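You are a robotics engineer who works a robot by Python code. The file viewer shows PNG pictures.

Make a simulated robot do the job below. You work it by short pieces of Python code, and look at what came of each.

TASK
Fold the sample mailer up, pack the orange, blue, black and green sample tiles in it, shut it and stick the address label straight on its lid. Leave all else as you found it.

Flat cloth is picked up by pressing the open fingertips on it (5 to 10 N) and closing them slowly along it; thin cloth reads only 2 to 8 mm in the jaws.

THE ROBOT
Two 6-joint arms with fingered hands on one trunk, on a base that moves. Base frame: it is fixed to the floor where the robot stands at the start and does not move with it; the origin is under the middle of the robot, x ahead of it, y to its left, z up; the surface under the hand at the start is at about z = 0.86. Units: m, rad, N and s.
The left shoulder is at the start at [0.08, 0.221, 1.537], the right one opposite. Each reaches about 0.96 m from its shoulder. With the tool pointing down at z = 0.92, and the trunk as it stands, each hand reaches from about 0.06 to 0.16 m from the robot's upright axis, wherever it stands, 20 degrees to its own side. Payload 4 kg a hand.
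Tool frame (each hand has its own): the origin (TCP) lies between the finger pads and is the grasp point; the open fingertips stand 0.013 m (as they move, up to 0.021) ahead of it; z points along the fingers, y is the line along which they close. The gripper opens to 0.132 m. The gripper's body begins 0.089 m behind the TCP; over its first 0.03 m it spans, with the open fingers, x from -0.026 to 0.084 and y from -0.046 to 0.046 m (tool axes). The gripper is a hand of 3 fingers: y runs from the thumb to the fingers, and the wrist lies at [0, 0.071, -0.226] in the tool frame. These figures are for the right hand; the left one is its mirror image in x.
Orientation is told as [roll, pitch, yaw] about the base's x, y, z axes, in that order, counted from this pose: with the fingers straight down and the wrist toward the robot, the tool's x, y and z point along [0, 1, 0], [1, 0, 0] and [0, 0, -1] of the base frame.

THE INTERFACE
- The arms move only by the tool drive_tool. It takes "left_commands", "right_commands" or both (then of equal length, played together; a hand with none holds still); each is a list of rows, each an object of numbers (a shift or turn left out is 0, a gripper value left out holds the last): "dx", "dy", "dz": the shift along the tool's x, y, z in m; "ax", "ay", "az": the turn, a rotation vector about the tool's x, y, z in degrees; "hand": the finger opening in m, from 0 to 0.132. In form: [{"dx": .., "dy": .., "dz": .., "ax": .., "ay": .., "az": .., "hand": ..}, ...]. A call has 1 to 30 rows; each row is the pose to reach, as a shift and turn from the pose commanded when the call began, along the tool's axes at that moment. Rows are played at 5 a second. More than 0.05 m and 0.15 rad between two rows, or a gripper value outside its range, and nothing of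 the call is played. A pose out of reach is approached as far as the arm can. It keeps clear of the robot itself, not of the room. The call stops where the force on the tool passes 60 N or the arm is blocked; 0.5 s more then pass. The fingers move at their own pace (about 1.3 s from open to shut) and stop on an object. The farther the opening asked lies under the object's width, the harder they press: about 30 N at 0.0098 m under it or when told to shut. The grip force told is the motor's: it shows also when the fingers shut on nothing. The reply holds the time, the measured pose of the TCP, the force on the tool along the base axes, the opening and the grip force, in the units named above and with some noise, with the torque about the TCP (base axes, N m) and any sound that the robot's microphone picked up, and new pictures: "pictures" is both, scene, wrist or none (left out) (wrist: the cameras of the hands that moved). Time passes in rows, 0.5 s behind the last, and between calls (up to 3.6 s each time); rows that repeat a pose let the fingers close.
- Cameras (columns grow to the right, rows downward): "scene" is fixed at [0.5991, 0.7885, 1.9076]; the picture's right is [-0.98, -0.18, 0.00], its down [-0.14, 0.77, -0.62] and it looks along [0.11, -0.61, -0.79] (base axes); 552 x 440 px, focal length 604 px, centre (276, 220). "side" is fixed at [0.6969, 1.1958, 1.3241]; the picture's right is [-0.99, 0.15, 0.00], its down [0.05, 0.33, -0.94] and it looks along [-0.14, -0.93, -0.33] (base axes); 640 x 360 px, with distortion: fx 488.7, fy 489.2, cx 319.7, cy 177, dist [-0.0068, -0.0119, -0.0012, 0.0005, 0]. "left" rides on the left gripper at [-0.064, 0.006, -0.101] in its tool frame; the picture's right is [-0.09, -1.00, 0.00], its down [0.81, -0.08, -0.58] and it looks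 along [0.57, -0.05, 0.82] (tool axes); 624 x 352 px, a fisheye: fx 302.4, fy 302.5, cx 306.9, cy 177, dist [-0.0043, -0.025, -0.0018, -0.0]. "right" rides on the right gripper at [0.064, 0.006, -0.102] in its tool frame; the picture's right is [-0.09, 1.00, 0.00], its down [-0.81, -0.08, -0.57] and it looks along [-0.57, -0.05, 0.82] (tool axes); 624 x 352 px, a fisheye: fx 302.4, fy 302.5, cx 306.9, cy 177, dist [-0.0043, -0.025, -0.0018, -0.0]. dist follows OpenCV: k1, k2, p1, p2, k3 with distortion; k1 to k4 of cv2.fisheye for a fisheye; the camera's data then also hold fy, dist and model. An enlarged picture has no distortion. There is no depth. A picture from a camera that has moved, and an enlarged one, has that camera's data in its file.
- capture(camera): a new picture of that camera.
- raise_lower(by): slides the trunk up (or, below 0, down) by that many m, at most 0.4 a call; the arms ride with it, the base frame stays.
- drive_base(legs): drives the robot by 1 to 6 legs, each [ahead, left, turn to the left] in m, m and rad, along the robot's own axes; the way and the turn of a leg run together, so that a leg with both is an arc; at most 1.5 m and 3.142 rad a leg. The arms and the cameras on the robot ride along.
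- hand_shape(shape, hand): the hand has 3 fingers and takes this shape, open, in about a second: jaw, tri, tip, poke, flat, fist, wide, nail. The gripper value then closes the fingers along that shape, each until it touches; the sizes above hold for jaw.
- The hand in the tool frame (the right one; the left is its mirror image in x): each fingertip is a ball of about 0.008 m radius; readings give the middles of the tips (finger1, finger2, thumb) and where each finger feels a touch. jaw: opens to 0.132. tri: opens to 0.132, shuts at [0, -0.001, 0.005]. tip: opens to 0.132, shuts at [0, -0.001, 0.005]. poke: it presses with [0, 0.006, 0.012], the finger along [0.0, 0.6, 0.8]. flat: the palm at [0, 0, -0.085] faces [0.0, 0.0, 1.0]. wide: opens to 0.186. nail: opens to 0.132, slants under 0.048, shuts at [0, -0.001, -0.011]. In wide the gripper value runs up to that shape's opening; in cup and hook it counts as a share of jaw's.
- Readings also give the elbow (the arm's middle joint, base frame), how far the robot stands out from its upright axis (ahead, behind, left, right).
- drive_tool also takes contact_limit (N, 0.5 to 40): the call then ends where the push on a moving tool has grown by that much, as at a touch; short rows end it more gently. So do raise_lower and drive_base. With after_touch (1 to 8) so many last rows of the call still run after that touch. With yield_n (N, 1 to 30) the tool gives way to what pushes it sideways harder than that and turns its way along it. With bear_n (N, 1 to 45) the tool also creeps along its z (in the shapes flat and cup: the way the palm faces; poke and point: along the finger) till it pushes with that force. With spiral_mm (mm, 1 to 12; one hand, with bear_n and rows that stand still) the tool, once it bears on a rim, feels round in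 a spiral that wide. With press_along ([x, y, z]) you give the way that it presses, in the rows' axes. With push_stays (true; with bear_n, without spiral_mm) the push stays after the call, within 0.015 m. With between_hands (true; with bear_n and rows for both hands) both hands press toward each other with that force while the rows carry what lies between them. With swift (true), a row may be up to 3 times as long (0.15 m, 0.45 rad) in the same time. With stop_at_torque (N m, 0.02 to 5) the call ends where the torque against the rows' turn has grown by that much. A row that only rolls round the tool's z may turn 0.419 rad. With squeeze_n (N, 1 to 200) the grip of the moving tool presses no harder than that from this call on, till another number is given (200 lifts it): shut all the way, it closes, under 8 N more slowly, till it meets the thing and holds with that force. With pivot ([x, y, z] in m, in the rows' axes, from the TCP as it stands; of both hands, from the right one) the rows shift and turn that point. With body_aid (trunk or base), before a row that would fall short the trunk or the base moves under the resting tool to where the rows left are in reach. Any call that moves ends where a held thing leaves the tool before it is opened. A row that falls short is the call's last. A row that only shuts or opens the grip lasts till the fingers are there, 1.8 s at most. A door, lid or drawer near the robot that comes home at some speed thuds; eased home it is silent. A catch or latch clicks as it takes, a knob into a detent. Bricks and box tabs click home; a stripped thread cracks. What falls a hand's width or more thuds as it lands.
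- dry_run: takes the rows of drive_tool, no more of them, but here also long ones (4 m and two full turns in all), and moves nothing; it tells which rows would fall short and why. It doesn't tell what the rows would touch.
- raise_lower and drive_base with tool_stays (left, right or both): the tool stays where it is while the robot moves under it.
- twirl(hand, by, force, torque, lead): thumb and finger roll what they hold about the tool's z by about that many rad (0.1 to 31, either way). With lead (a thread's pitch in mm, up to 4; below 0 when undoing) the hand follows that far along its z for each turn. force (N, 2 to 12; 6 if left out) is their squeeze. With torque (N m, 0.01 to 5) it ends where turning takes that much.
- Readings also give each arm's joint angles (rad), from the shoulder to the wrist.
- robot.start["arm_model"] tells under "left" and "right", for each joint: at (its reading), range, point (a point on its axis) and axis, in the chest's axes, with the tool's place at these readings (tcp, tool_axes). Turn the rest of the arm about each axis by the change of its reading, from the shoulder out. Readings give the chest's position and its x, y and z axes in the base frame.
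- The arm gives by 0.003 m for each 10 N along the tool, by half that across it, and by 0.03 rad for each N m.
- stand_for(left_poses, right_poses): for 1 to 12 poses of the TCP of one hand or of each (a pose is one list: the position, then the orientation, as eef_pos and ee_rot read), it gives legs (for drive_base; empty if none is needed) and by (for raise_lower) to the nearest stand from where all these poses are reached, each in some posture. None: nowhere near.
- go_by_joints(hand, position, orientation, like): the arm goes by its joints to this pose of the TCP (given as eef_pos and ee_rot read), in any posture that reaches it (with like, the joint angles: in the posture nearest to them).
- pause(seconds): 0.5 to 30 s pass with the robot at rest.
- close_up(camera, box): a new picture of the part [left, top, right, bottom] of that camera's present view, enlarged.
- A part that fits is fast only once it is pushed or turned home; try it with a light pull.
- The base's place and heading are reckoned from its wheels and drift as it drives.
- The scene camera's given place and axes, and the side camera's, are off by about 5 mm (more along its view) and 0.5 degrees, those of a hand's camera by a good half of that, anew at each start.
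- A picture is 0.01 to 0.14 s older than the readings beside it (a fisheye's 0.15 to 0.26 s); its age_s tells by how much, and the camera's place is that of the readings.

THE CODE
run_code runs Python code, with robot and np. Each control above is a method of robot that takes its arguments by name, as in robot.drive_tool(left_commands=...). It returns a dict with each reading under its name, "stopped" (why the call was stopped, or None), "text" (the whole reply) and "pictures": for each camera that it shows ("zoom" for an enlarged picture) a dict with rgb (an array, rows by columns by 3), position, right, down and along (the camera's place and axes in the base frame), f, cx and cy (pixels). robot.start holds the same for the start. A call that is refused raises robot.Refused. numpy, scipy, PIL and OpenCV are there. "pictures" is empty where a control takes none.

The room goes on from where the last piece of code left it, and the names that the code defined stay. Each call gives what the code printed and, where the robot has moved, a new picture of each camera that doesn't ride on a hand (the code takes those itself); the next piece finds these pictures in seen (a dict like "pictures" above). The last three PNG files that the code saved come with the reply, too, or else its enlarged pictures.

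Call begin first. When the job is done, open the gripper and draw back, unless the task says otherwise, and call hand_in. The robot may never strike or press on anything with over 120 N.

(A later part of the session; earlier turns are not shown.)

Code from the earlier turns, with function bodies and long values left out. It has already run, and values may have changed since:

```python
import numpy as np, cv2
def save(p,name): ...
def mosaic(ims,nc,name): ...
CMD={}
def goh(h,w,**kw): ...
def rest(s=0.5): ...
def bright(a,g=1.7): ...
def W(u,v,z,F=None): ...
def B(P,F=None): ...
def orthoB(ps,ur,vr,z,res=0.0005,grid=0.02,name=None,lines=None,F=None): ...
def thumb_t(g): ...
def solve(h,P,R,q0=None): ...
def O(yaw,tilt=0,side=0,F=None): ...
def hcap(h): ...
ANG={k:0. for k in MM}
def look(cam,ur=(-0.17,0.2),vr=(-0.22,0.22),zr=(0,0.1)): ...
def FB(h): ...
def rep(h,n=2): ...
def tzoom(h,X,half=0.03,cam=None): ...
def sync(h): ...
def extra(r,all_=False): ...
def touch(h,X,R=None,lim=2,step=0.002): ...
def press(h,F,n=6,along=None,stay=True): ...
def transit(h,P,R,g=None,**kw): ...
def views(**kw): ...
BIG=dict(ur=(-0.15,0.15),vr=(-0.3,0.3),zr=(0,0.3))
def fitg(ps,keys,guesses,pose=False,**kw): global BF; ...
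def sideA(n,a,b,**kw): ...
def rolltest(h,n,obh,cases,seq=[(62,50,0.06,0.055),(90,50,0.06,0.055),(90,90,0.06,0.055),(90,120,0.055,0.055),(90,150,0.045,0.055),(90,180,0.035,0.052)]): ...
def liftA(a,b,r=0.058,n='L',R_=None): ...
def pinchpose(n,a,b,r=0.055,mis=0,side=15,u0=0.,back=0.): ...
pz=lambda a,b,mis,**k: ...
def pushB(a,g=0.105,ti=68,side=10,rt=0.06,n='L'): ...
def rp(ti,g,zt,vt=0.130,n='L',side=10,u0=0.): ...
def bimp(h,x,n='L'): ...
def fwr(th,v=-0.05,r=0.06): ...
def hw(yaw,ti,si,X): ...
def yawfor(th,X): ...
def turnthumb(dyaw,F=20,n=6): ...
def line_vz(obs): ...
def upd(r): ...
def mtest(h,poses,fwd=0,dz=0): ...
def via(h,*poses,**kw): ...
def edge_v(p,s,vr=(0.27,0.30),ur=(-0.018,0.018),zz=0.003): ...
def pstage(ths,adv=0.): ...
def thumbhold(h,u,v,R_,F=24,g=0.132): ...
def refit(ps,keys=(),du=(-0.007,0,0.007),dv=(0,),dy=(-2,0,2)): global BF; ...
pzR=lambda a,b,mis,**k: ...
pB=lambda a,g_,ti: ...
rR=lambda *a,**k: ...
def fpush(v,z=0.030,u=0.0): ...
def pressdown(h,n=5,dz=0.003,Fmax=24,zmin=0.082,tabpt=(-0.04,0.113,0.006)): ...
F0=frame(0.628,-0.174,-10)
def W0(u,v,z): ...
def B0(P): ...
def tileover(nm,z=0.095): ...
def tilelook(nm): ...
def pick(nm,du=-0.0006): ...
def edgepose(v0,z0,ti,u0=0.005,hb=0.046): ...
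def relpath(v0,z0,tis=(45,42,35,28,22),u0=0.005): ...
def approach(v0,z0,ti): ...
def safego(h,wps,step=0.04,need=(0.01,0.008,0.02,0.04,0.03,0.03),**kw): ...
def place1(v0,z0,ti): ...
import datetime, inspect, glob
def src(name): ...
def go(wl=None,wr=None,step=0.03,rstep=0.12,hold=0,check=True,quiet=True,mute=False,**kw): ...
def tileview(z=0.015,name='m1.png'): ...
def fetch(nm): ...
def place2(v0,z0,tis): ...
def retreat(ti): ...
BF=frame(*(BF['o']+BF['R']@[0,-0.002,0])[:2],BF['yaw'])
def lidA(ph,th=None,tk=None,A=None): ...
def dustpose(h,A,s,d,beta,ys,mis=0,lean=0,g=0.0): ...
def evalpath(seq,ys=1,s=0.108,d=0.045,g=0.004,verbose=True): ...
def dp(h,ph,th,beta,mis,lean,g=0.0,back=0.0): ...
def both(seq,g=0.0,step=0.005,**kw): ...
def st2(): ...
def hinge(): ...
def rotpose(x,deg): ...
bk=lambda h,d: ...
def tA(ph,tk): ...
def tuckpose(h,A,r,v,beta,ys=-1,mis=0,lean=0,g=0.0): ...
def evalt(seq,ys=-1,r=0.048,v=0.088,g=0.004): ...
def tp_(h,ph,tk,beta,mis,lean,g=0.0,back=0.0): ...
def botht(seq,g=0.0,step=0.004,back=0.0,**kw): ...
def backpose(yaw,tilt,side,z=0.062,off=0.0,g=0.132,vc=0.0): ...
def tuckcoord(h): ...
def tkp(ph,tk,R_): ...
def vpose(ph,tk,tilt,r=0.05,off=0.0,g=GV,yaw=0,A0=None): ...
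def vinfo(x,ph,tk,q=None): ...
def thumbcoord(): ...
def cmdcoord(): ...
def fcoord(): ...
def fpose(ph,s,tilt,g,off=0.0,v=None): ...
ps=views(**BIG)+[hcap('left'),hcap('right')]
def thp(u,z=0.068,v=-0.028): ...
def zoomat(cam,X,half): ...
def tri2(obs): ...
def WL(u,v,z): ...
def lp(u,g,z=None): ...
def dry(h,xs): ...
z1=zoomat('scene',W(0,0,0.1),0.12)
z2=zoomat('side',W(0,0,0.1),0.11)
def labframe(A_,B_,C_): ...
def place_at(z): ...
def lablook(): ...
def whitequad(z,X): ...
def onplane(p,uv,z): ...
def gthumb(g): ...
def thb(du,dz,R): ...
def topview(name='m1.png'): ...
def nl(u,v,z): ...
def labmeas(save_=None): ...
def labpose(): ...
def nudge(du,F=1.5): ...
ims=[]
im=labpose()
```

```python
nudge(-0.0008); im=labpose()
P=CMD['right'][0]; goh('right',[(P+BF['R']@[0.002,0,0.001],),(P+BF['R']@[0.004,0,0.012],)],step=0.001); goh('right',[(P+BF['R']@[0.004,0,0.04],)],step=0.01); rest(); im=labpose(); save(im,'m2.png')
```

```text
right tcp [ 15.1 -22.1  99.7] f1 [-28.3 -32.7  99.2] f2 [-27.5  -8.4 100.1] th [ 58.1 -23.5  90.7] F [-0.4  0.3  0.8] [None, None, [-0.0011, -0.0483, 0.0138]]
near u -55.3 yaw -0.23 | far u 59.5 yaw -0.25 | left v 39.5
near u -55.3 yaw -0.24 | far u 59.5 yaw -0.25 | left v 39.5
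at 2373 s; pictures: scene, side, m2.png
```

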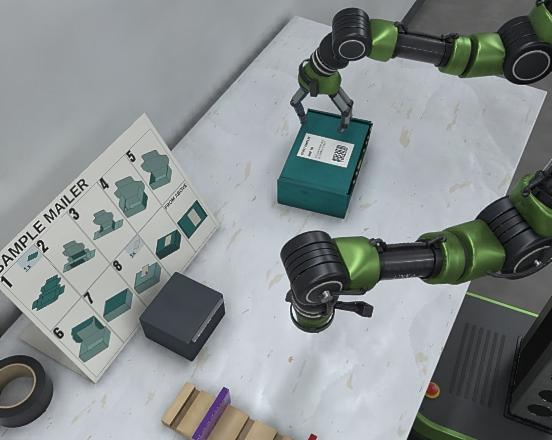

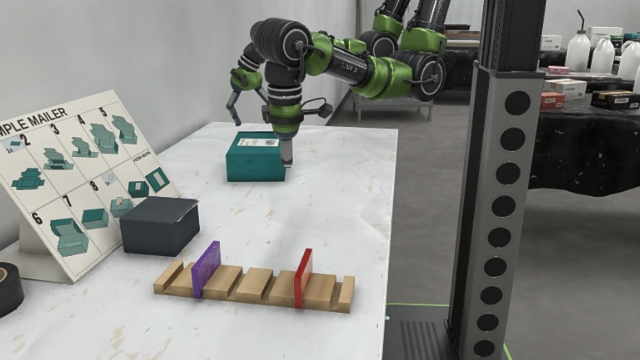

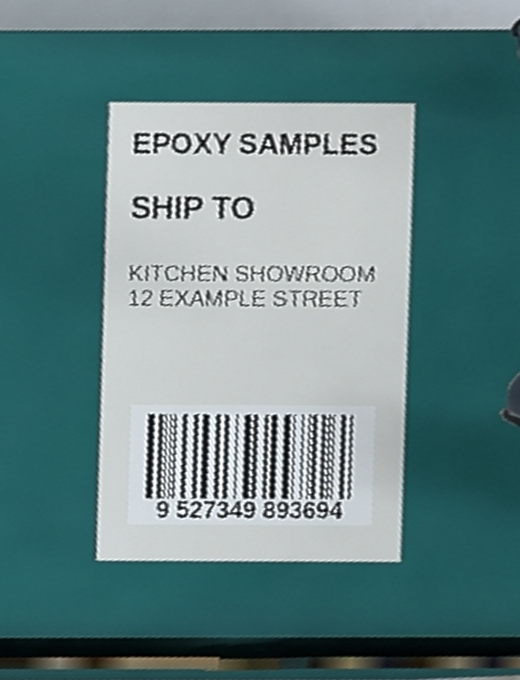

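```python
g=0.132; RN=O(176,8,0)
def lidz(u): return 0.0795-(0.077-u)*0.022
def dab(u,v,F=10,hold=8):
    z=lidz(u)+0.001+0.008
    goh('right',[nl(u,v,z+0.010)],step=0.012,hold=1)
    ok=touch('right',nl(u,v,z-0.006)[0],lim=2,step=0.0015)
    r=press('right',F,n=hold,stay=False); P,T,Fm=rep('right',1)
    sync('right'); P=CMD['right'][0]; goh('right',[(P+[0,0,0.015],)],step=0.004)
goh('right',[nl(0.02,0,0.125)],step=0.015,hold=3)
dab(0.002,0.0,F=10,hold=12)
goh('right',[nl(0.0,-0.03,0.15)],step=0.015,hold=1); rest(); im=labpose(); save(im,'m2.png')
```

```text
right tcp [-72.    6.2  99.2] f1 [-146.3   -0.4  103. ] f2 [-144.2   23.3  102.4] th [ 2.2 -0.1 86.1] F [-2.7 -0.6  9.5] [None, None, [-0.0013, -0.0806, 0.0099]]
near u -55.2 yaw -0.25 | far u 59.6 yaw -0.26 | left v 39.7
at 2386 s; pictures: scene, side, m2.png
```

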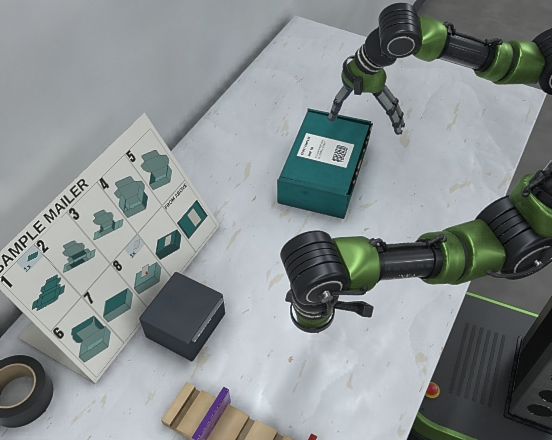

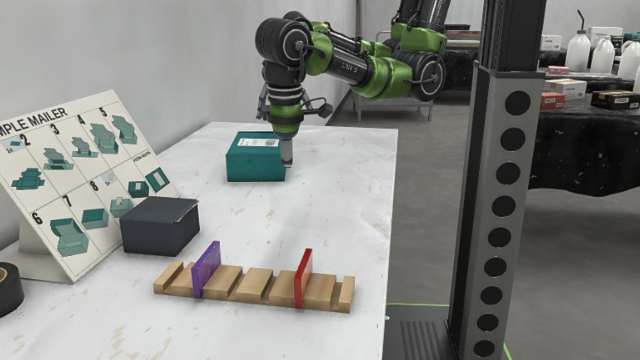

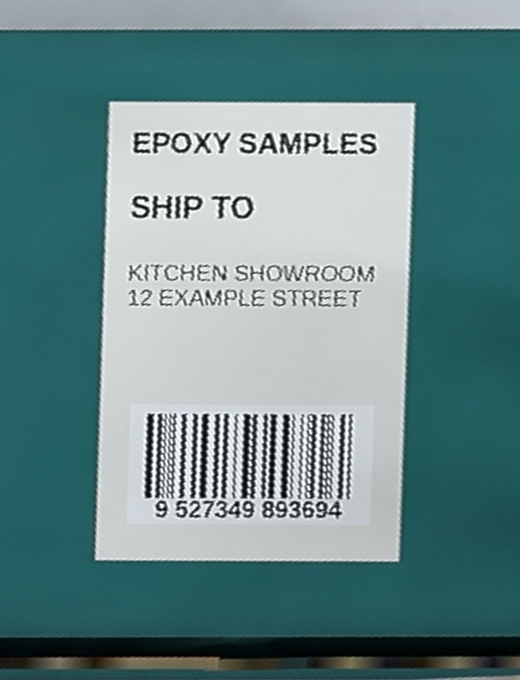

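```python
for u,v in ((0.045,0),(0.045,0.026),(0.002,0.026),(-0.042,0.026),(-0.042,0),(-0.042,-0.026),(0.002,-0.026),(0.045,-0.026)):
    dab(u,v,F=10,hold=9)
goh('right',[nl(0.02,-0.04,0.15)],step=0.015,hold=1); rest(); im=labpose(); save(im,'m2.png')
save(bright(look('side',(-0.10,0.10),(0.0,0.13),(0.0,0.11))['rgb'],1.4),'m1.png')
```

```text
right tcp [-28.1   6.2  99.9] f1 [-102.3   -0.5  103.7] f2 [-100.3   23.2  103. ] th [45.2 -0.2 87. ] F [-3.5 -0.9  8.9] [None, None, [-0.001, -0.0798, 0.0098]]
right tcp [-27.5  31.1  99.7] f1 [-101.7   24.3  103.2] f2 [-99.7  48.1 102.6] th [46.7 25.8 86.5] F [-3.6 -0.1 10.4] [None, None, [-0.0004, -0.0795, 0.0109]]
right tcp [-70.1  31.1  98.7] f1 [-144.4   24.5  102.1] f2 [-142.3   48.2  101.6] th [ 3.9 26.  85.6] F [-2.6 -0.2 10.9] [None, None, [-0.0004, -0.0799, 0.0111]]
right tcp [-114.9   32.1   96.2] f1 [-189.1   25.4  100. ] f2 [-187.    49.2   99.4] th [-41.2  26.6  82.6] F [-3.6 -1.   9.9] [None, None, [-0.001, -0.0811, 0.0103]]
right tcp [-114.7    5.3   96.7] f1 [-189.    -1.5  100.3] f2 [-187.    22.2   99.7] th [-39.5  -0.1  83.8] F [-3.7  0.4  9.5] [None, None, [-0.0011, -0.0808, 0.0102]]
right tcp [-114.6  -20.7   96.7] f1 [-188.9  -27.4  100.2] f2 [-186.8   -3.7   99.6] th [-40.7 -26.4  83.8] F [-3.  -0.8 10.7] [None, None, [-0.0001, -0.0807, 0.0108]]
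right tcp [-71.4 -20.5  99.3] f1 [-145.6  -27.3  103. ] f2 [-143.6   -3.6  102.5] th [  2.8 -25.8  86.5] F [-1.7  0.1  8.8] [None, None, [-0.0003, -0.0791, 0.0103]]
right tcp [-26.4 -21.4  99. ] f1 [-100.7  -28.2  102.9] f2 [-98.7  -4.5 102.4] th [ 47.5 -26.3  85.2] F [-2.6  0.3  8.6] [None, None, [-0.0009, -0.0811, 0.0103]]
near u -51.8 yaw -0.24 | far u 63.1 yaw 2.66 | left v 39.8
at 2449 s; pictures: scene, side, m2.png, m1.png
```

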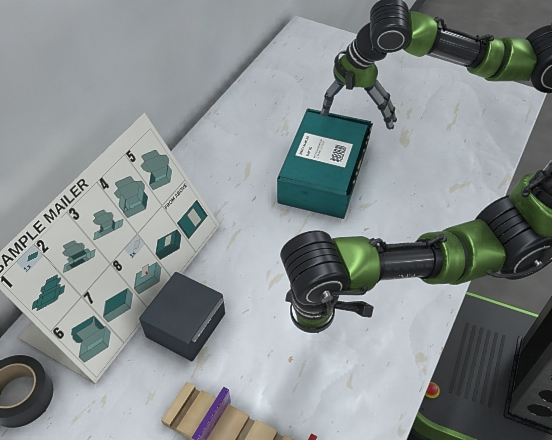

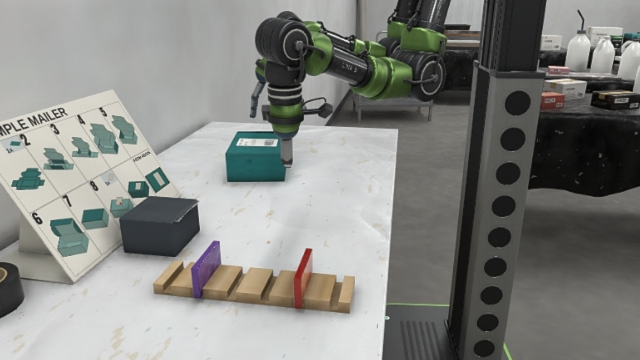

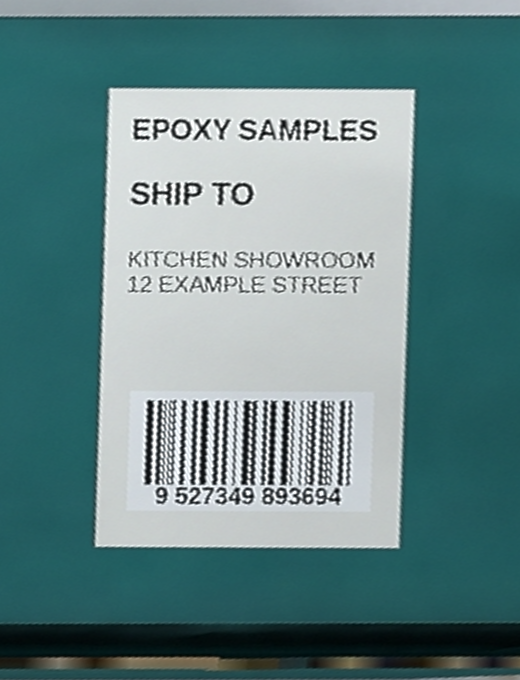

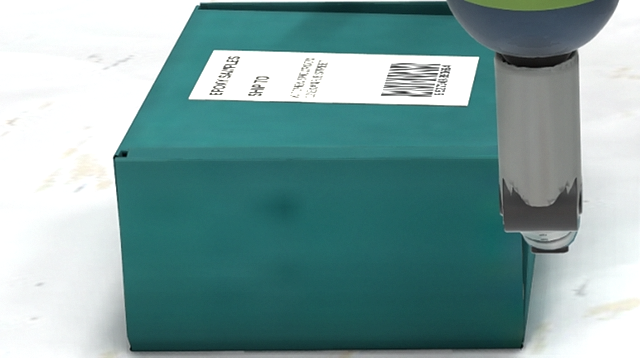

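```python
def lidedge(im):
    gr=im.astype(float).sum(2); prof=gr[:60,100:400].mean(1); d=np.gradient(prof); i=int(d.argmin()); w=np.maximum(-d[max(i-3,0):i+4],0); return 85-(max(i-3,0)+(w*np.arange(len(w))).sum()/w.sum())*0.25
print('lid back edge',round(lidedge(im),1))
g=0.07; RN=O(178,7,0)
goh('right',[nl(0.066,-0.002,0.125)],step=0.015,hold=2); goh('right',[nl(0.066,-0.002,0.096)],step=0.006,hold=1); rest()
ok=touch('right',nl(0.066,-0.002,0.086)[0],lim=1.2,step=0.001); nudge(0.0); ims=[]
for k in range(6):
    nudge(-0.0017,F=2); im=labpose(); print('   lid back edge',round(lidedge(im),1)); ims.append(zoomat('side',W(0.060,-0.002,0.085),0.022)['rgb'])
mosaic(ims,3,'m1.png'); save(im,'m2.png')
```

```text
lid back edge 81.1
right tcp [ 22.5  -0.2 100.4] f1 [-20.8 -10.2 100.2] f2 [-19.4  13.7 100.7] th [65.9 -1.6 90.8] F [-0.7  0.2  1.4] [None, None, [-0.0008, -0.048, 0.0139]]
right tcp [ 20.3  -0.  100.3] f1 [-23.1 -10.  100.1] f2 [-21.6  14.  100.6] th [64.6 -1.6 91. ] F [ 0.3 -0.8  2.1] [None, None, [0.0, -0.0494, 0.0132]]
near u -51.9 yaw -0.25 | far u 62.5 yaw 1.08 | left v 39.8
   lid back edge 81.1
right tcp [ 21.1  -0.6 100.2] f1 [-22.2 -10.7 100.1] f2 [-20.7  13.2 100.5] th [63.  -2.8 91.3] F [1.  0.6 2.4] [None, None, [-0.0004, -0.0481, 0.0144]]
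near u -51.9 yaw -0.25 | far u 61.5 yaw -1.53 | left v 39.8
   lid back edge 81.0
right tcp [ 17.8   0.2 100.4] f1 [-25.5  -9.9 100.2] f2 [-24.1  14.  100.7] th [61.  -1.5 90.7] F [-0.3  0.7  2. ] [None, None, [-0.0006, -0.0483, 0.0138]]
near u -51.9 yaw -0.25 | far u 60.0 yaw -5.02 | left v 39.8
   lid back edge 81.0
right tcp [ 16.7   0.1 100.2] f1 [-26.6  -9.9 100.1] f2 [-25.1  14.  100.6] th [61.2 -1.5 90.5] F [ 0.5 -0.4  1.9] [None, None, [0.0009, -0.0494, 0.0137]]
near u -52.0 yaw -0.25 | far u 62.3 yaw 1.27 | left v 39.8
   lid back edge 81.0
right tcp [ 14.9   1.4 100.3] f1 [-28.4  -8.7 100.1] f2 [-27.   15.2 100.6] th [58.   0.1 91.4] F [1.4 0.8 2.4] [None, None, [0.0022, -0.0482, 0.0141]]
near u -52.8 yaw -0.32 | far u 61.2 yaw -2.03 | left v 39.8
   lid back edge 80.1
right tcp [ 13.5  -0.3 100.6] f1 [-29.8 -10.3 100.3] f2 [-28.3  13.6 100.8] th [56.6 -1.9 91.7] F [ 1.2 -0.   2.5] [None, None, [0.0022, -0.048, 0.0141]]
near u -55.0 yaw -0.31 | far u 61.0 yaw 3.09 | left v 39.7
   lid back edge 77.9
at 2467 s; pictures: scene, side, m1.png, m2.png
```

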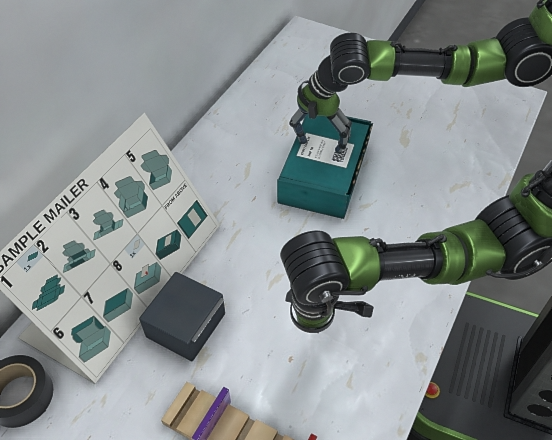

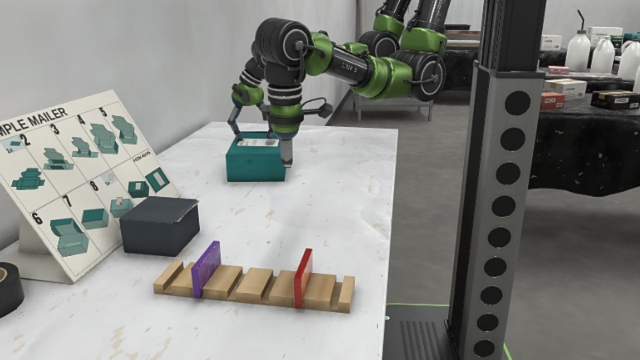

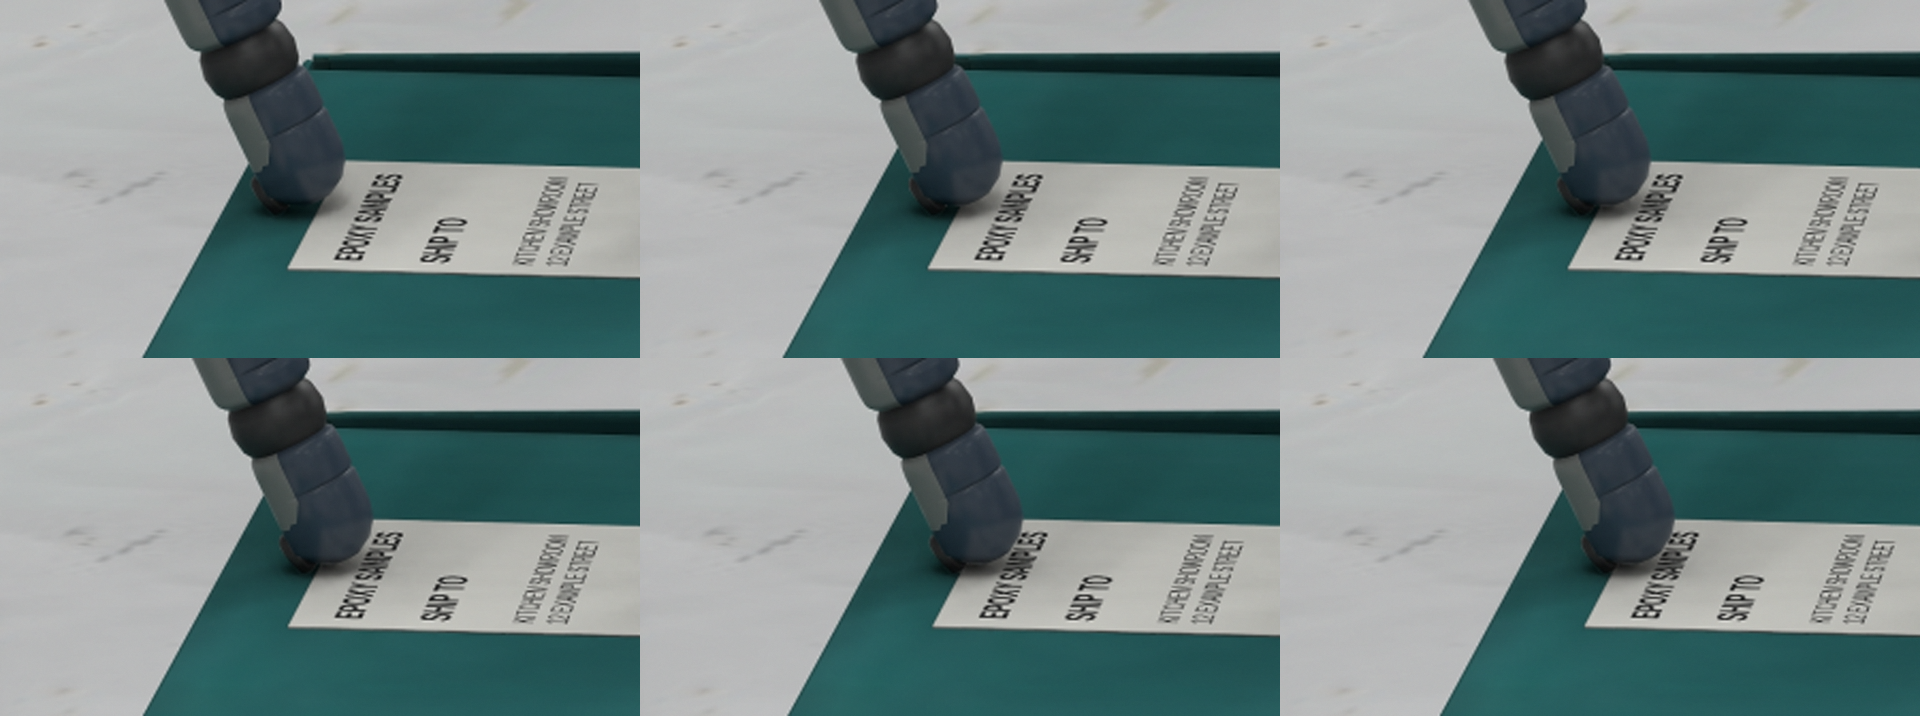

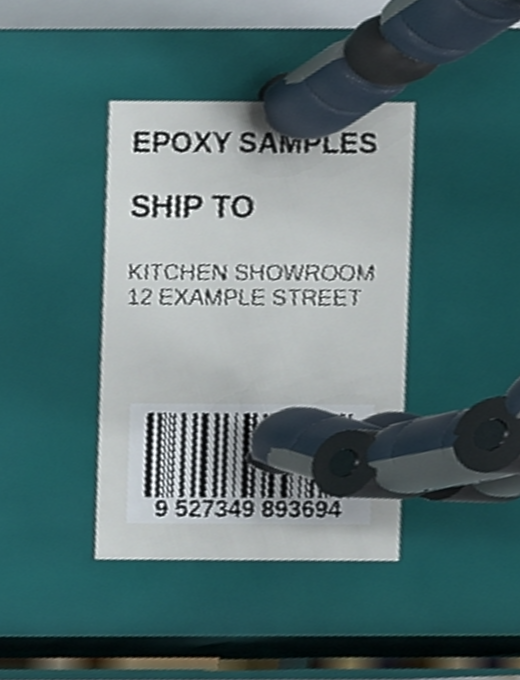

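```python
P=CMD['right'][0]; goh('right',[(P+BF['R']@[0.002,0,0.001],),(P+BF['R']@[0.004,0,0.012],)],step=0.001); goh('right',[(P+BF['R']@[0.004,0,0.06],)],step=0.012)
transit('right',W(0.02,-0.03,0.20),O(90,22,-8),0.132); rest(20)
zr=tzoom('right',W(0.0,0,0.079),0.135); b=orthoB(zr,(-0.095,0.095),(-0.135,0.135),0.0785,res=0.0003,grid=0); save(bright(b,1.15),'m1.png')
transit('right',W(-0.14,-0.28,0.20),O(100,45,0),0.132)
transit('left',W(-0.14,0.28,0.22),O(-100,45,0),0.132); rest(20)
print('box centre',BF['o'],BF['yaw'],'moved from start frame %.3f'%np.linalg.norm(BF['o'][:2]-F0['o'][:2]))
im=labpose(); print('lid back edge',round(lidedge(im),1))
mosaic([bright(look('side',(-0.10,0.10),(0.0,0.13),(0.0,0.11))['rgb'],1.4),bright(zoomat('scene',W(0,0,0.05),0.13)['rgb'],1.2)],2,'m2.png')
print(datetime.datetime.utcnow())
```

```text
Traceback (most recent call last):
  File "code278", line 4, in <module>
    transit('right',W(-0.14,-0.28,0.20),O(100,45,0),0.132)
    ~~~~~~~^^^^^^^^^^^^^^^^^^^^^^^^^^^^^^^^^^^^^^^^^^^^^^^
RuntimeError: right target not reachable
at 2496 s; pictures: scene, side, m1.png
```

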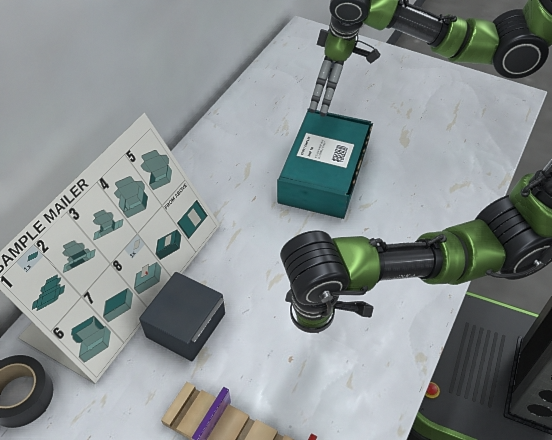

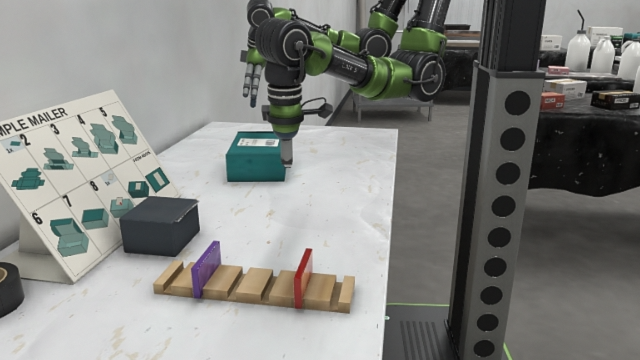

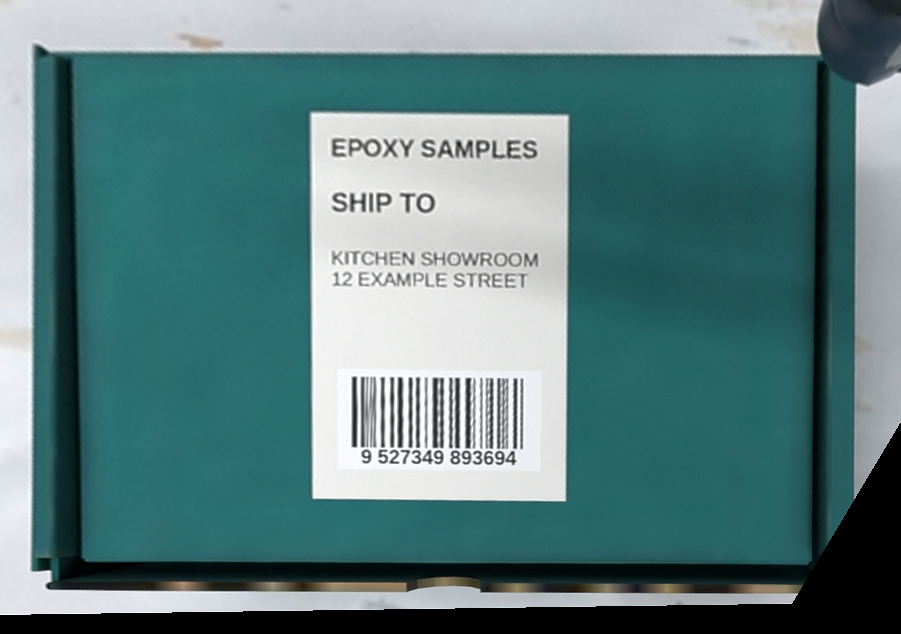

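```python
transit('right',W(-0.09,-0.26,0.19),O(100,45,0),0.132)
transit('left',W(-0.16,0.30,0.25),O(-100,50,10),0.132); rest(20)
print('box centre',BF['o'],BF['yaw'],'moved from start frame %.3f'%np.linalg.norm(BF['o'][:2]-F0['o'][:2]))
ps=views(**BIG)+[hcap('left'),hcap('right')]
ANG.update(back=90,lid=91.3); fitg(ps,['front'],[(87,),(85,),(89,)],pose=True)
z1=look('side',(-0.11,-0.04),(0.10,0.13),(0,0.1)); z2=look('side',(0.04,0.11),(0.10,0.13),(0,0.1))
mosaic([bright(look('side',(-0.10,0.10),(0.0,0.13),(0.0,0.11))['rgb'],1.4),bright(z1['rgb'],1.4),bright(z2['rgb'],1.4),bright(tzoom('right',W(-0.02,-0.1,0.05),0.1)['rgb'],1.3)],2,'m2.png')
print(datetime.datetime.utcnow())
```

```text
Traceback (most recent call last):
  File "code279", line 2, in <module>
    transit('left',W(-0.16,0.30,0.25),O(-100,50,10),0.132); rest(20)
    ~~~~~~~^^^^^^^^^^^^^^^^^^^^^^^^^^^^^^^^^^^^^^^^^^^^^^^
RuntimeError: left target not reachable
at 2499 s; pictures: scene, side
```

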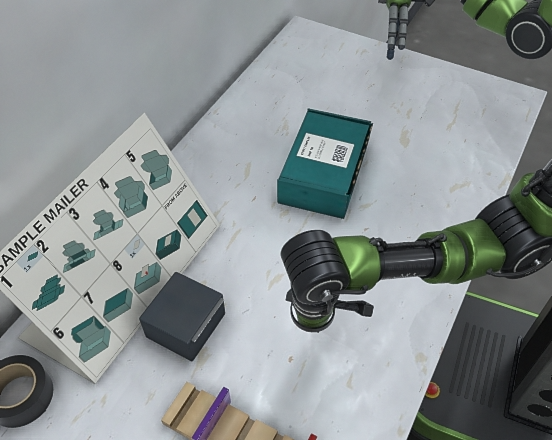

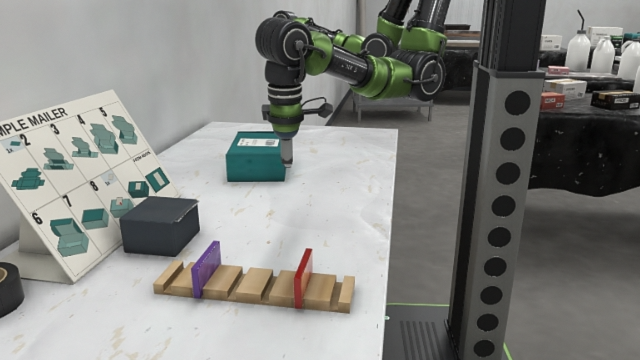

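```python
for x in [(W(-0.17,0.40,0.20),O(-90,52,14)),(W(-0.18,0.40,0.17),O(-90,50,12)),(W(0.0,0.36,0.26),O(-90,55,10)),(W(0.0,0.33,0.24),O(-90,50,10))]:
    if solve('left',*x) is not None:
        try: transit('left',*x,0.132); print('left at',np.round(B(x[0]),2)); break
        except RuntimeError as e: print(str(e)[:120])
rest(20)
print('box centre',BF['o'],BF['yaw'],'moved from start frame %.3f'%np.linalg.norm(BF['o'][:2]-F0['o'][:2]))
ps=views(**BIG)+[hcap('left'),hcap('right')]
ANG.update(back=90,lid=91.3); fitg(ps,['front'],[(87,),(85,),(89,)],pose=True)
z1=look('side',(-0.11,-0.04),(0.10,0.13),(0,0.1)); z2=look('side',(0.04,0.11),(0.10,0.13),(0,0.1))
mosaic([bright(look('side',(-0.10,0.10),(0.0,0.13),(0.0,0.11))['rgb'],1.4),bright(z1['rgb'],1.4),bright(z2['rgb'],1.4),bright(tzoom('right',W(-0.02,-0.1,0.05),0.1)['rgb'],1.3)],2,'m2.png')
```

```text
left at [-0.17  0.4   0.2 ]
box centre [ 0.6637 -0.1908  0.    ] -7.119993379784231 moved from start frame 0.039
fit: shift [1.2 0.2] dyaw -0.03 {'front': 86.0} scores [957, 967, 958]
at 2521 s; pictures: scene, side, m2.png
```

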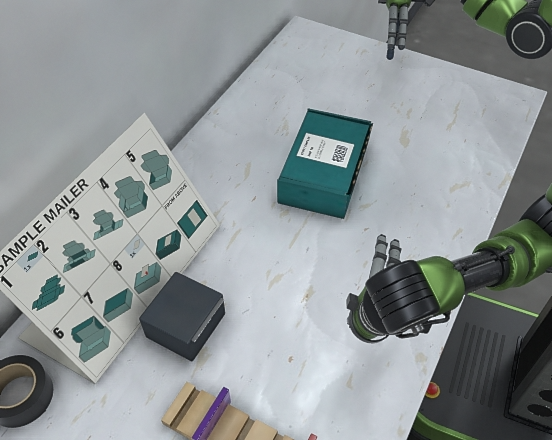

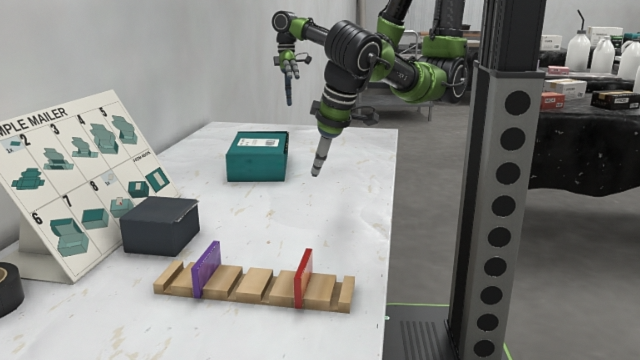

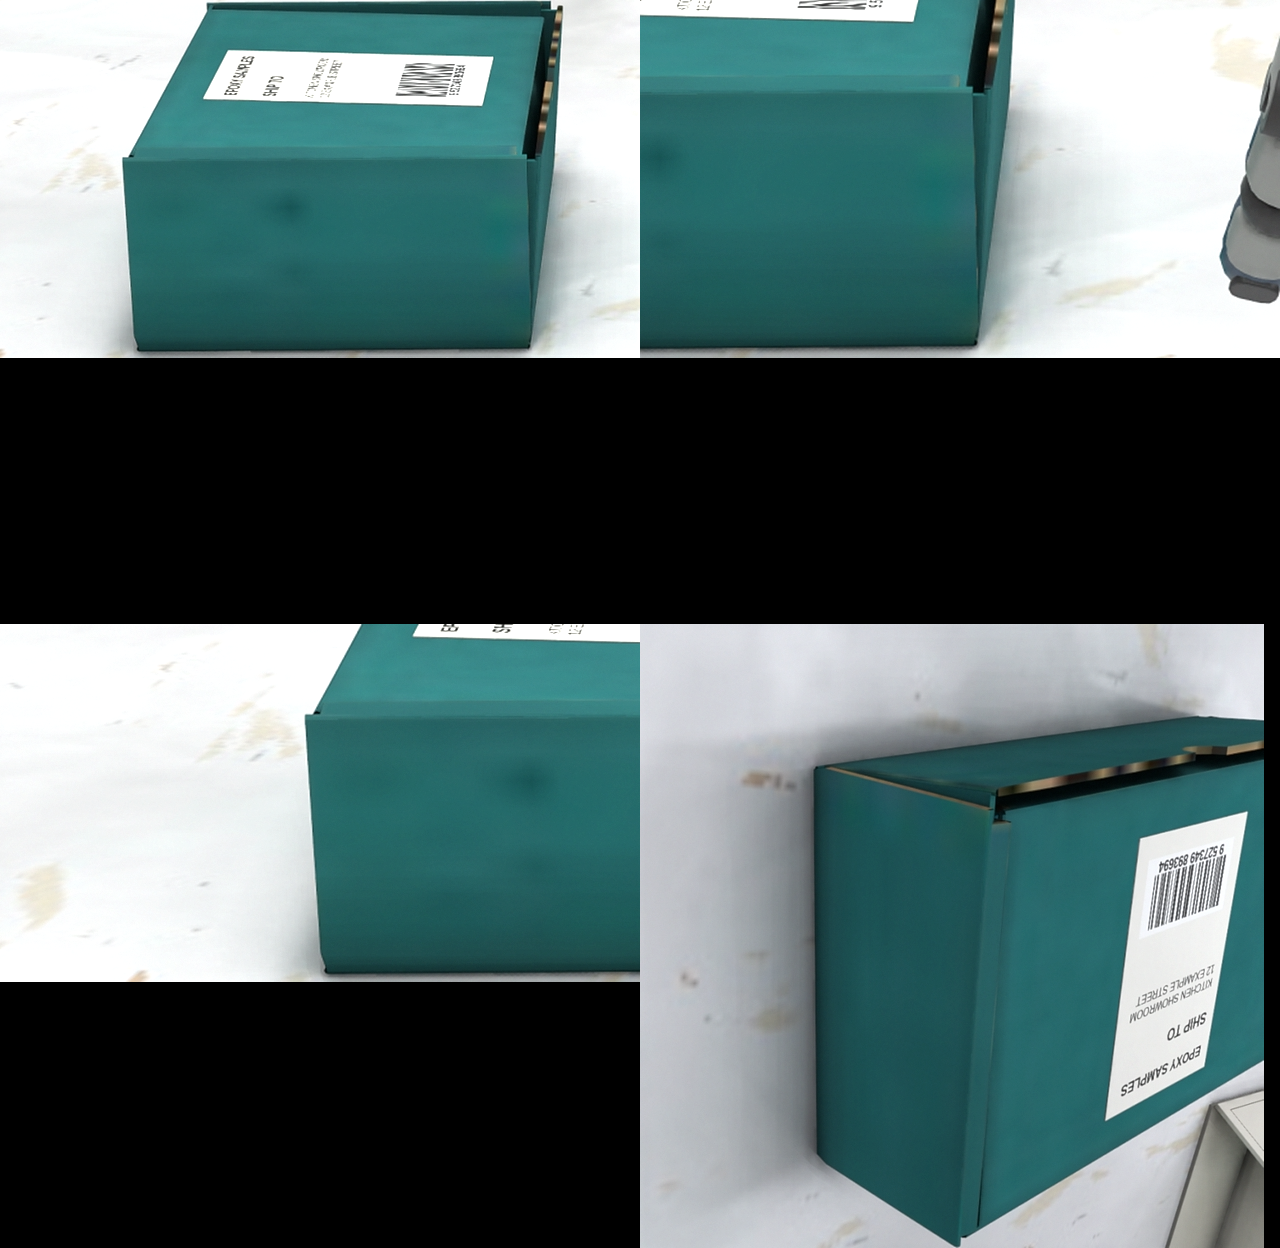

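```python
x=backpose(90,0,-3,off=0.014)
transit('left',x[0]+[0,0,0.06],x[1],x[2]); r=goh('left',[x],step=0.012,contact_limit=3,hold=1)
x=backpose(90,0,-3,off=0.002); goh('left',[x],step=0.003,hold=1); rest()
ok=touch('left',x[0]+BF['R']@[-0.003,0,0],lim=0.8,step=0.001); rep('left',1)
R_=O(0,38,0); g=0.068
def thp(u,z=0.068,v=-0.030): return (W(u,v,z)-R_@thumb_t(g),R_,g)
transit('right',*thp(-0.125,0.085)); goh('right',[thp(-0.100)],step=0.005,hold=1); rest()
ok=touch('right',thp(-0.088)[0],lim=1.2,step=0.0015); rep('right',1)
u=B(CMD['right'][0]+R_@thumb_t(g))[0]
for k in range(8):
    u+=0.0015; goh('right',[thp(u)],step=0.001,hold=2); P,T,F=rep('right',1)
    if -(F@BF['R'])[0]>5.5: break
rest(10); ims=[bright(look('side',(-0.10,0.10),(0.0,0.13),(0.0,0.11))['rgb'],1.4)]
goh('right',[thp(-0.115)],step=0.002,hold=1); goh('left',[(CMD['left'][0]+BF['R']@[0.012,0,0],)],step=0.003,hold=1); rest(2)
ims.append(bright(look('side',(-0.10,0.10),(0.0,0.13),(0.0,0.11))['rgb'],1.4)); mosaic(ims,1,'m1.png')
```

```text
left tcp [90.6  1.4 67.1] f1 [108.4  75.4  62.7] f2 [85.3 76.3 62.1] th [ 84.5 -73.1  61.8] F [0.4 0.2 0.2] [None, None, [0.0088, -0.0687, -0.0133]]
right tcp [-55.5 -29.2  96.6] f1 [-20.4 -16.7 118.1] f2 [-19.  -40.8 118.5] th [-87.  -29.1  66.7] F [-1.6 -0.3  0.2] [None, None, [-0.0001, -0.0369, 0.0086]]
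right tcp [-54.7 -30.6  96.2] f1 [-19.5 -18.2 117.6] f2 [-18.2 -42.3 118. ] th [-86.4 -30.4  66.4] F [-2.2  0.6 -1.8] [None, None, [-0.0003, -0.0376, 0.0069]]
right tcp [-52.8 -31.2  96.1] f1 [-17.6 -18.7 117.3] f2 [-16.2 -42.8 117.8] th [-83.6 -30.9  66.3] F [-4.  -0.   0.3] [None, None, [0.0007, -0.0374, 0.0092]]
right tcp [-51.6 -30.6  97.9] f1 [-16.3 -18.  119.1] f2 [-15.  -42.1 119.6] th [-84.7 -30.2  67.4] F [-4.9 -0.2 -0.6] [None, None, [0.0, -0.0378, 0.0094]]
right tcp [-51.4 -30.3  97.1] f1 [-16.2 -17.8 118.3] f2 [-14.8 -41.9 118.8] th [-84.5 -30.   66.6] F [-5.7 -0.1 -0.9] [None, None, [-0.0002, -0.0381, 0.0085]]
at 2579 s; pictures: scene, side, m1.png
```

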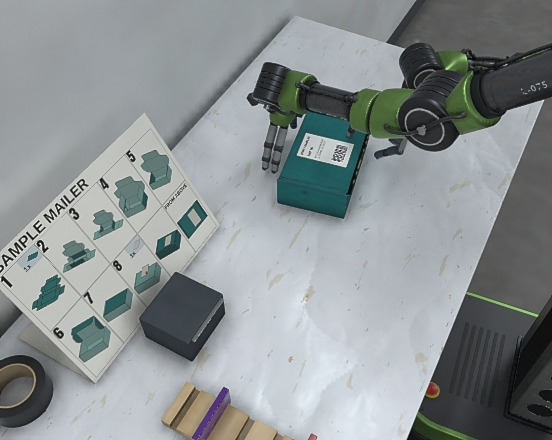

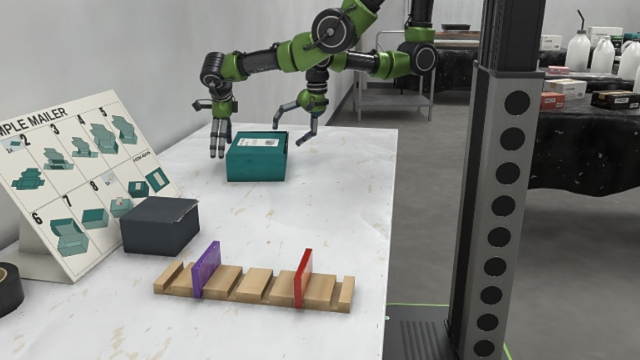

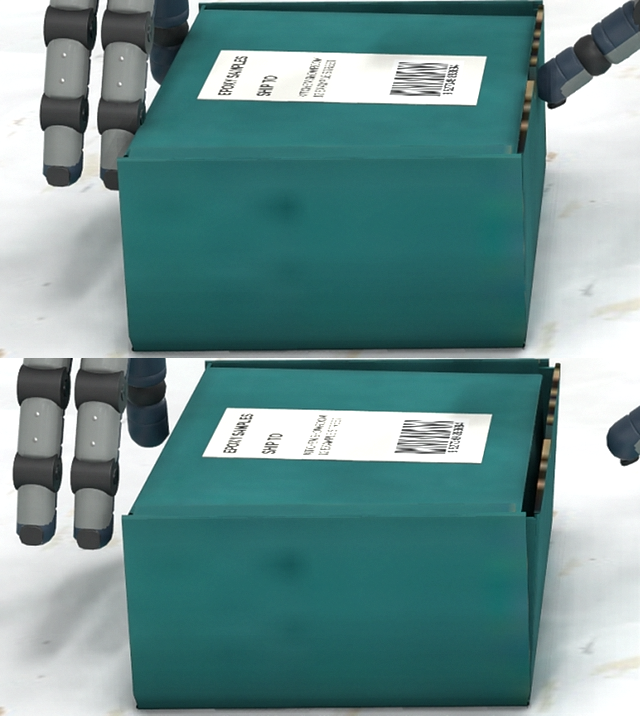

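```python
goh('left',[(CMD['left'][0]+[0,0,0.06],)],step=0.02)
goh('right',[(CMD['right'][0]+BF['R']@[-0.025,-0.02,0.04],O(0,48,0))],step=0.02)
transit('right',W(-0.09,-0.26,0.19),O(100,45,0),0.132)
g=0.132
def spine_pose(h,v,z): 
    R_=O(-90 if h=='left' else 90,8,0); return (W(0.0,v,z)-R_@thumb_t(g),R_,g)
x=spine_pose('left',0.117,0.103); transit('left',x[0]+[0,0,0.04],O(-90,16,3),g); goh('left',[x],step=0.015,hold=1); rest()
z=tzoom('left',W(-0.01,0.117,0.082),0.05); a=orthoB(z,(-0.06,0.04),(0.08,0.15),0.082,res=0.0002,grid=0.01)
z=zoomat('scene',W(0,0,0.08),0.125); b=orthoB(z,(-0.06,0.04),(-0.15,-0.08),0.082,res=0.0002,grid=0.01)
mosaic([bright(a,1.5),bright(b,1.5)],2,'m1.png')
```

```text
at 2600 s; pictures: scene, side, m1.png
```

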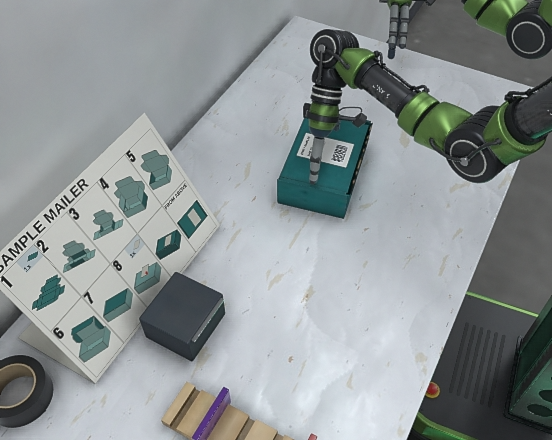

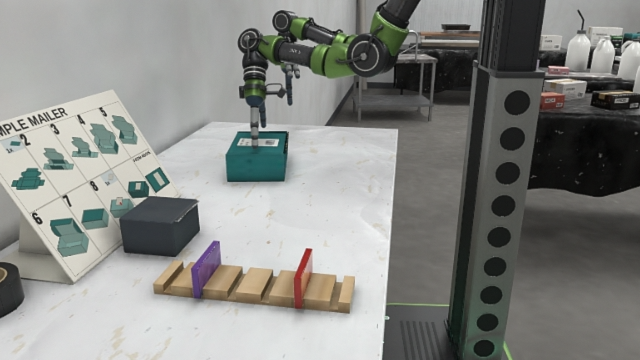

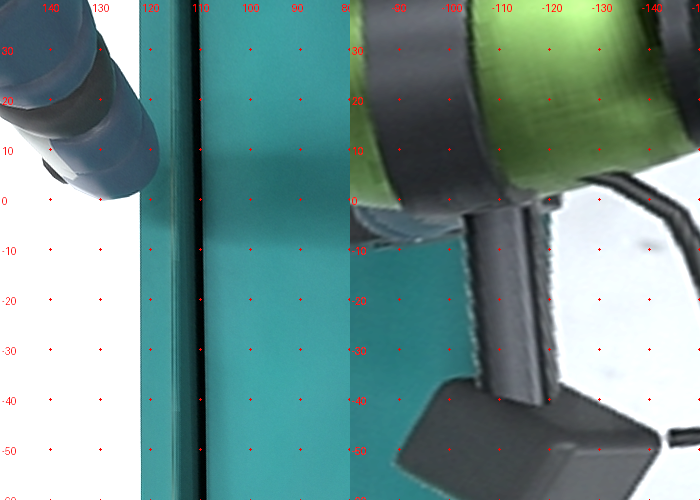

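```python
def spinepress(h,v):
    goh(h,[spine_pose(h,v,0.097)],step=0.004,hold=1); rest()
    ok=touch(h,spine_pose(h,v,0.086)[0],lim=1.5,step=0.001); rep(h,1)
    for k in range(8):
        P,R_,g_=CMD[h]; r=goh(h,[(P-[0,0,0.002],R_)],step=0.001,hold=2,mute=True,check=False); CMD[h]=(P-[0,0,0.002],R_,g_) if not r['stopped'] else CMD[h]
        P_,T,F=rep(h,1)
        if r['stopped'] or F[2]>12 or abs((F@BF['R'])[1])>4: break
    sync(h); P=CMD[h][0]; goh(h,[(P+[0,0,0.02],)],step=0.003); goh(h,[(P+[0,0,0.06],O(-90 if h=='left' else 90,16,3 if h=='left' else -3))],step=0.015)
spinepress('left',0.1168)
transit('left',W(-0.05,0.25,0.17),O(-100,45,0),0.132)
x=spine_pose('right',-0.117,0.103); transit('right',x[0]+[0,0,0.04],O(90,16,-3),0.132); goh('right',[x],step=0.015,hold=1); rest()
z=tzoom('right',W(-0.01,-0.117,0.082),0.05); save(bright(orthoB(z,(-0.06,0.04),(-0.15,-0.08),0.082,res=0.0002,grid=0.01),1.5),'m1.png')
spinepress('right',-0.1168)
```

```text
left tcp [  0.4  43.6 104.9] f1 [-12.6 -30.2 110. ] f2 [ 12.7 -29.9 110.1] th [  0.5 117.8  91. ] F [-0.4  0.2  1.4] [None, None, [-0.0007, -0.0736, 0.0122]]
left tcp [ -0.8  43.5 104.3] f1 [-13.9 -30.3 108.9] f2 [ 11.4 -30.  109. ] th [ -0.7 117.8  90.9] F [-0.8 -0.4  3.8] [None, None, [0.0, -0.074, 0.0115]]
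left tcp [  0.8  44.1 103.1] f1 [-12.1 -29.8 107.5] f2 [ 13.2 -29.5 107.6] th [  0.8 118.4  89.8] F [-1.5 -0.7  5. ] [None, None, [0.0004, -0.0741, 0.0111]]
left tcp [  0.2  43.4 101.2] f1 [-12.8 -30.5 105.3] f2 [ 12.5 -30.2 105.4] th [  0.3 118.2  88. ] F [-1.4 -0.5  7.1] [None, None, [0.0005, -0.0748, 0.0106]]
left tcp [-0.3 43.9 99.4] f1 [-12.8 -30.  103. ] f2 [ 12.5 -29.6 103.2] th [ -0.5 118.9  86.7] F [-1.5  0.1 10.1] [None, None, [0.0, -0.0759, 0.01]]
left tcp [ -0.3  43.8 100. ] f1 [-13.1 -30.1 103. ] f2 [ 12.2 -29.8 103.2] th [ -0.2 117.5  88. ] F [-1.4 -0.8 13.2] [None, None, [-0.0007, -0.0749, 0.0092]]
right tcp [ -0.3 -42.6 104.2] f1 [-12.2  31.6 109.9] f2 [ 10.8  31.4 109.5] th [  -0.8 -116.7   90. ] F [-0.1 -0.9  1.2] [None, None, [0.0005, -0.0747, 0.0118]]
right tcp [  0.2 -43.1 103.5] f1 [-11.8  31.1 108.9] f2 [ 11.2  30.9 108.5] th [   0.2 -117.7   89.7] F [ 0.1 -0.2  3.5] [None, None, [0.0003, -0.0748, 0.011]]
right tcp [  0.5 -42.3 104.7] f1 [-11.4  31.9 109.7] f2 [ 11.6  31.8 109.4] th [   0.2 -117.3   89.5] F [-0.1 -0.5  5.1] [None, None, [-0.0003, -0.0756, 0.0115]]
right tcp [  0.7 -43.3 101.1] f1 [-10.8  31.  105.6] f2 [ 12.2  30.6 105.3] th [   0.1 -117.2   87.8] F [-1.4 -0.3  7.3] [None, None, [0.0005, -0.0744, 0.0103]]
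   SOUND> heard: click, click
right tcp [  0.7 -43.3 100.5] f1 [-10.9  31.  104.6] f2 [ 12.1  30.7 104.3] th [   0.3 -117.2   87.6] F [-1.1  0.2 10.4] [None, None, [0.0002, -0.0744, 0.0118]]
right tcp [  0.7 -43.1 101.1] f1 [-10.9  31.2 104.9] f2 [ 12.1  30.9 104.6] th [   0.2 -117.1   88.5] F [-0.9  0.4 11.9] [None, None, [0.0003, -0.0751, 0.0098]]
right tcp [  1.7 -42.9 100. ] f1 [ -9.8  31.5 103.1] f2 [ 13.2  31.1 102.9] th [   1.1 -117.    88. ] F [-1.9  0.8 15.8] [None, None, [0.0002, -0.0748, 0.01]]
   SOUND> heard: click, click
   > heard: click, click
at 2638 s; pictures: scene, side, m1.png
```

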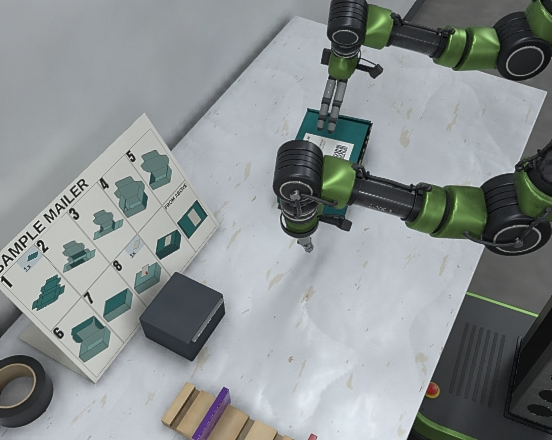

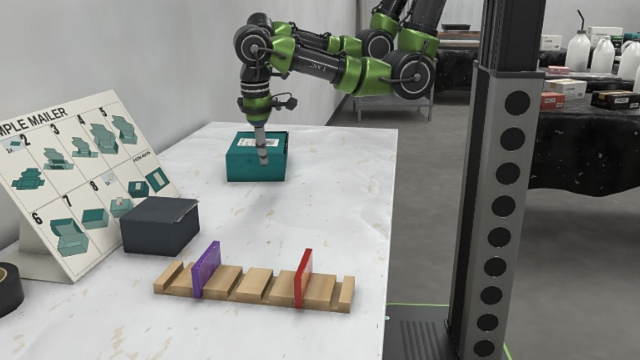

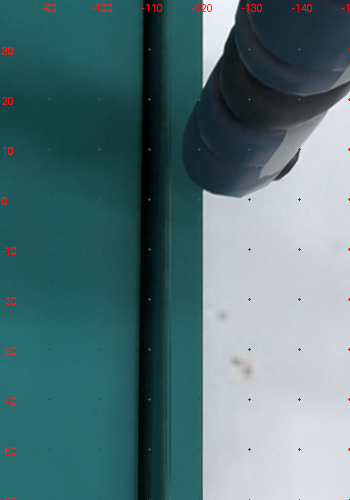

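```python
def cycle(h,v,Fmax,u=0.0,dz=0.0012):
    R_=O(-90 if h=='left' else 90,8,0); sp=lambda z:(W(u,v,z)-R_@thumb_t(0.132),R_,0.132)
    goh(h,[sp(0.097)],step=0.008,hold=1); z=0.092; log=[]; sgn=-1
    while True:
        z+=sgn*dz; r=goh(h,[sp(z)],step=0.001,hold=2,mute=True,check=False); F=FB(h); s=[l for l in extra(r) if 'heard' in l]
        log.append('%.1f:%.1fN%s'%(z*1000,F[2],'*CLICK*' if s else ''))
        if sgn<0 and (F[2]>Fmax or z<0.074): sgn=1; log.append('| up')
        if sgn>0 and z>0.093: break
    r=rest(1); print(h,' '.join(log))
cycle('right',-0.1168,11)
cycle('right',-0.1168,16)
```

```text
SOUND> heard: click, click
   SOUND> heard: click, click
right 90.8:0.4N 89.6:0.8N 88.4:2.5N 87.2:3.5N 86.0:5.2N 84.8:6.3N*CLICK* 83.6:7.5N 82.4:9.2N*CLICK* 81.2:10.4N 80.0:11.7N | up 81.2:10.5N 82.4:8.0N 83.6:7.2N 84.8:6.0N 86.0:4.1N 87.2:2.9N 88.4:3.0N 89.6:1.3N 90.8:0.1N 92.0:0.2N 93.2:-0.3N
   SOUND> heard: click, click
right 90.8:-0.3N 89.6:0.6N 88.4:1.9N 87.2:3.2N 86.0:5.6N 84.8:6.1N 83.6:6.7N*CLICK* 82.4:9.9N 81.2:10.2N 80.0:13.1N 78.8:14.4N 77.6:17.4N | up 78.8:15.7N 80.0:12.6N 81.2:11.5N 82.4:10.3N 83.6:8.4N 84.8:5.2N 86.0:5.6N 87.2:3.3N 88.4:3.0N 89.6:1.3N 90.8:0.9N 92.0:-0.2N 93.2:0.1N
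at 2689 s; pictures: scene, side
```

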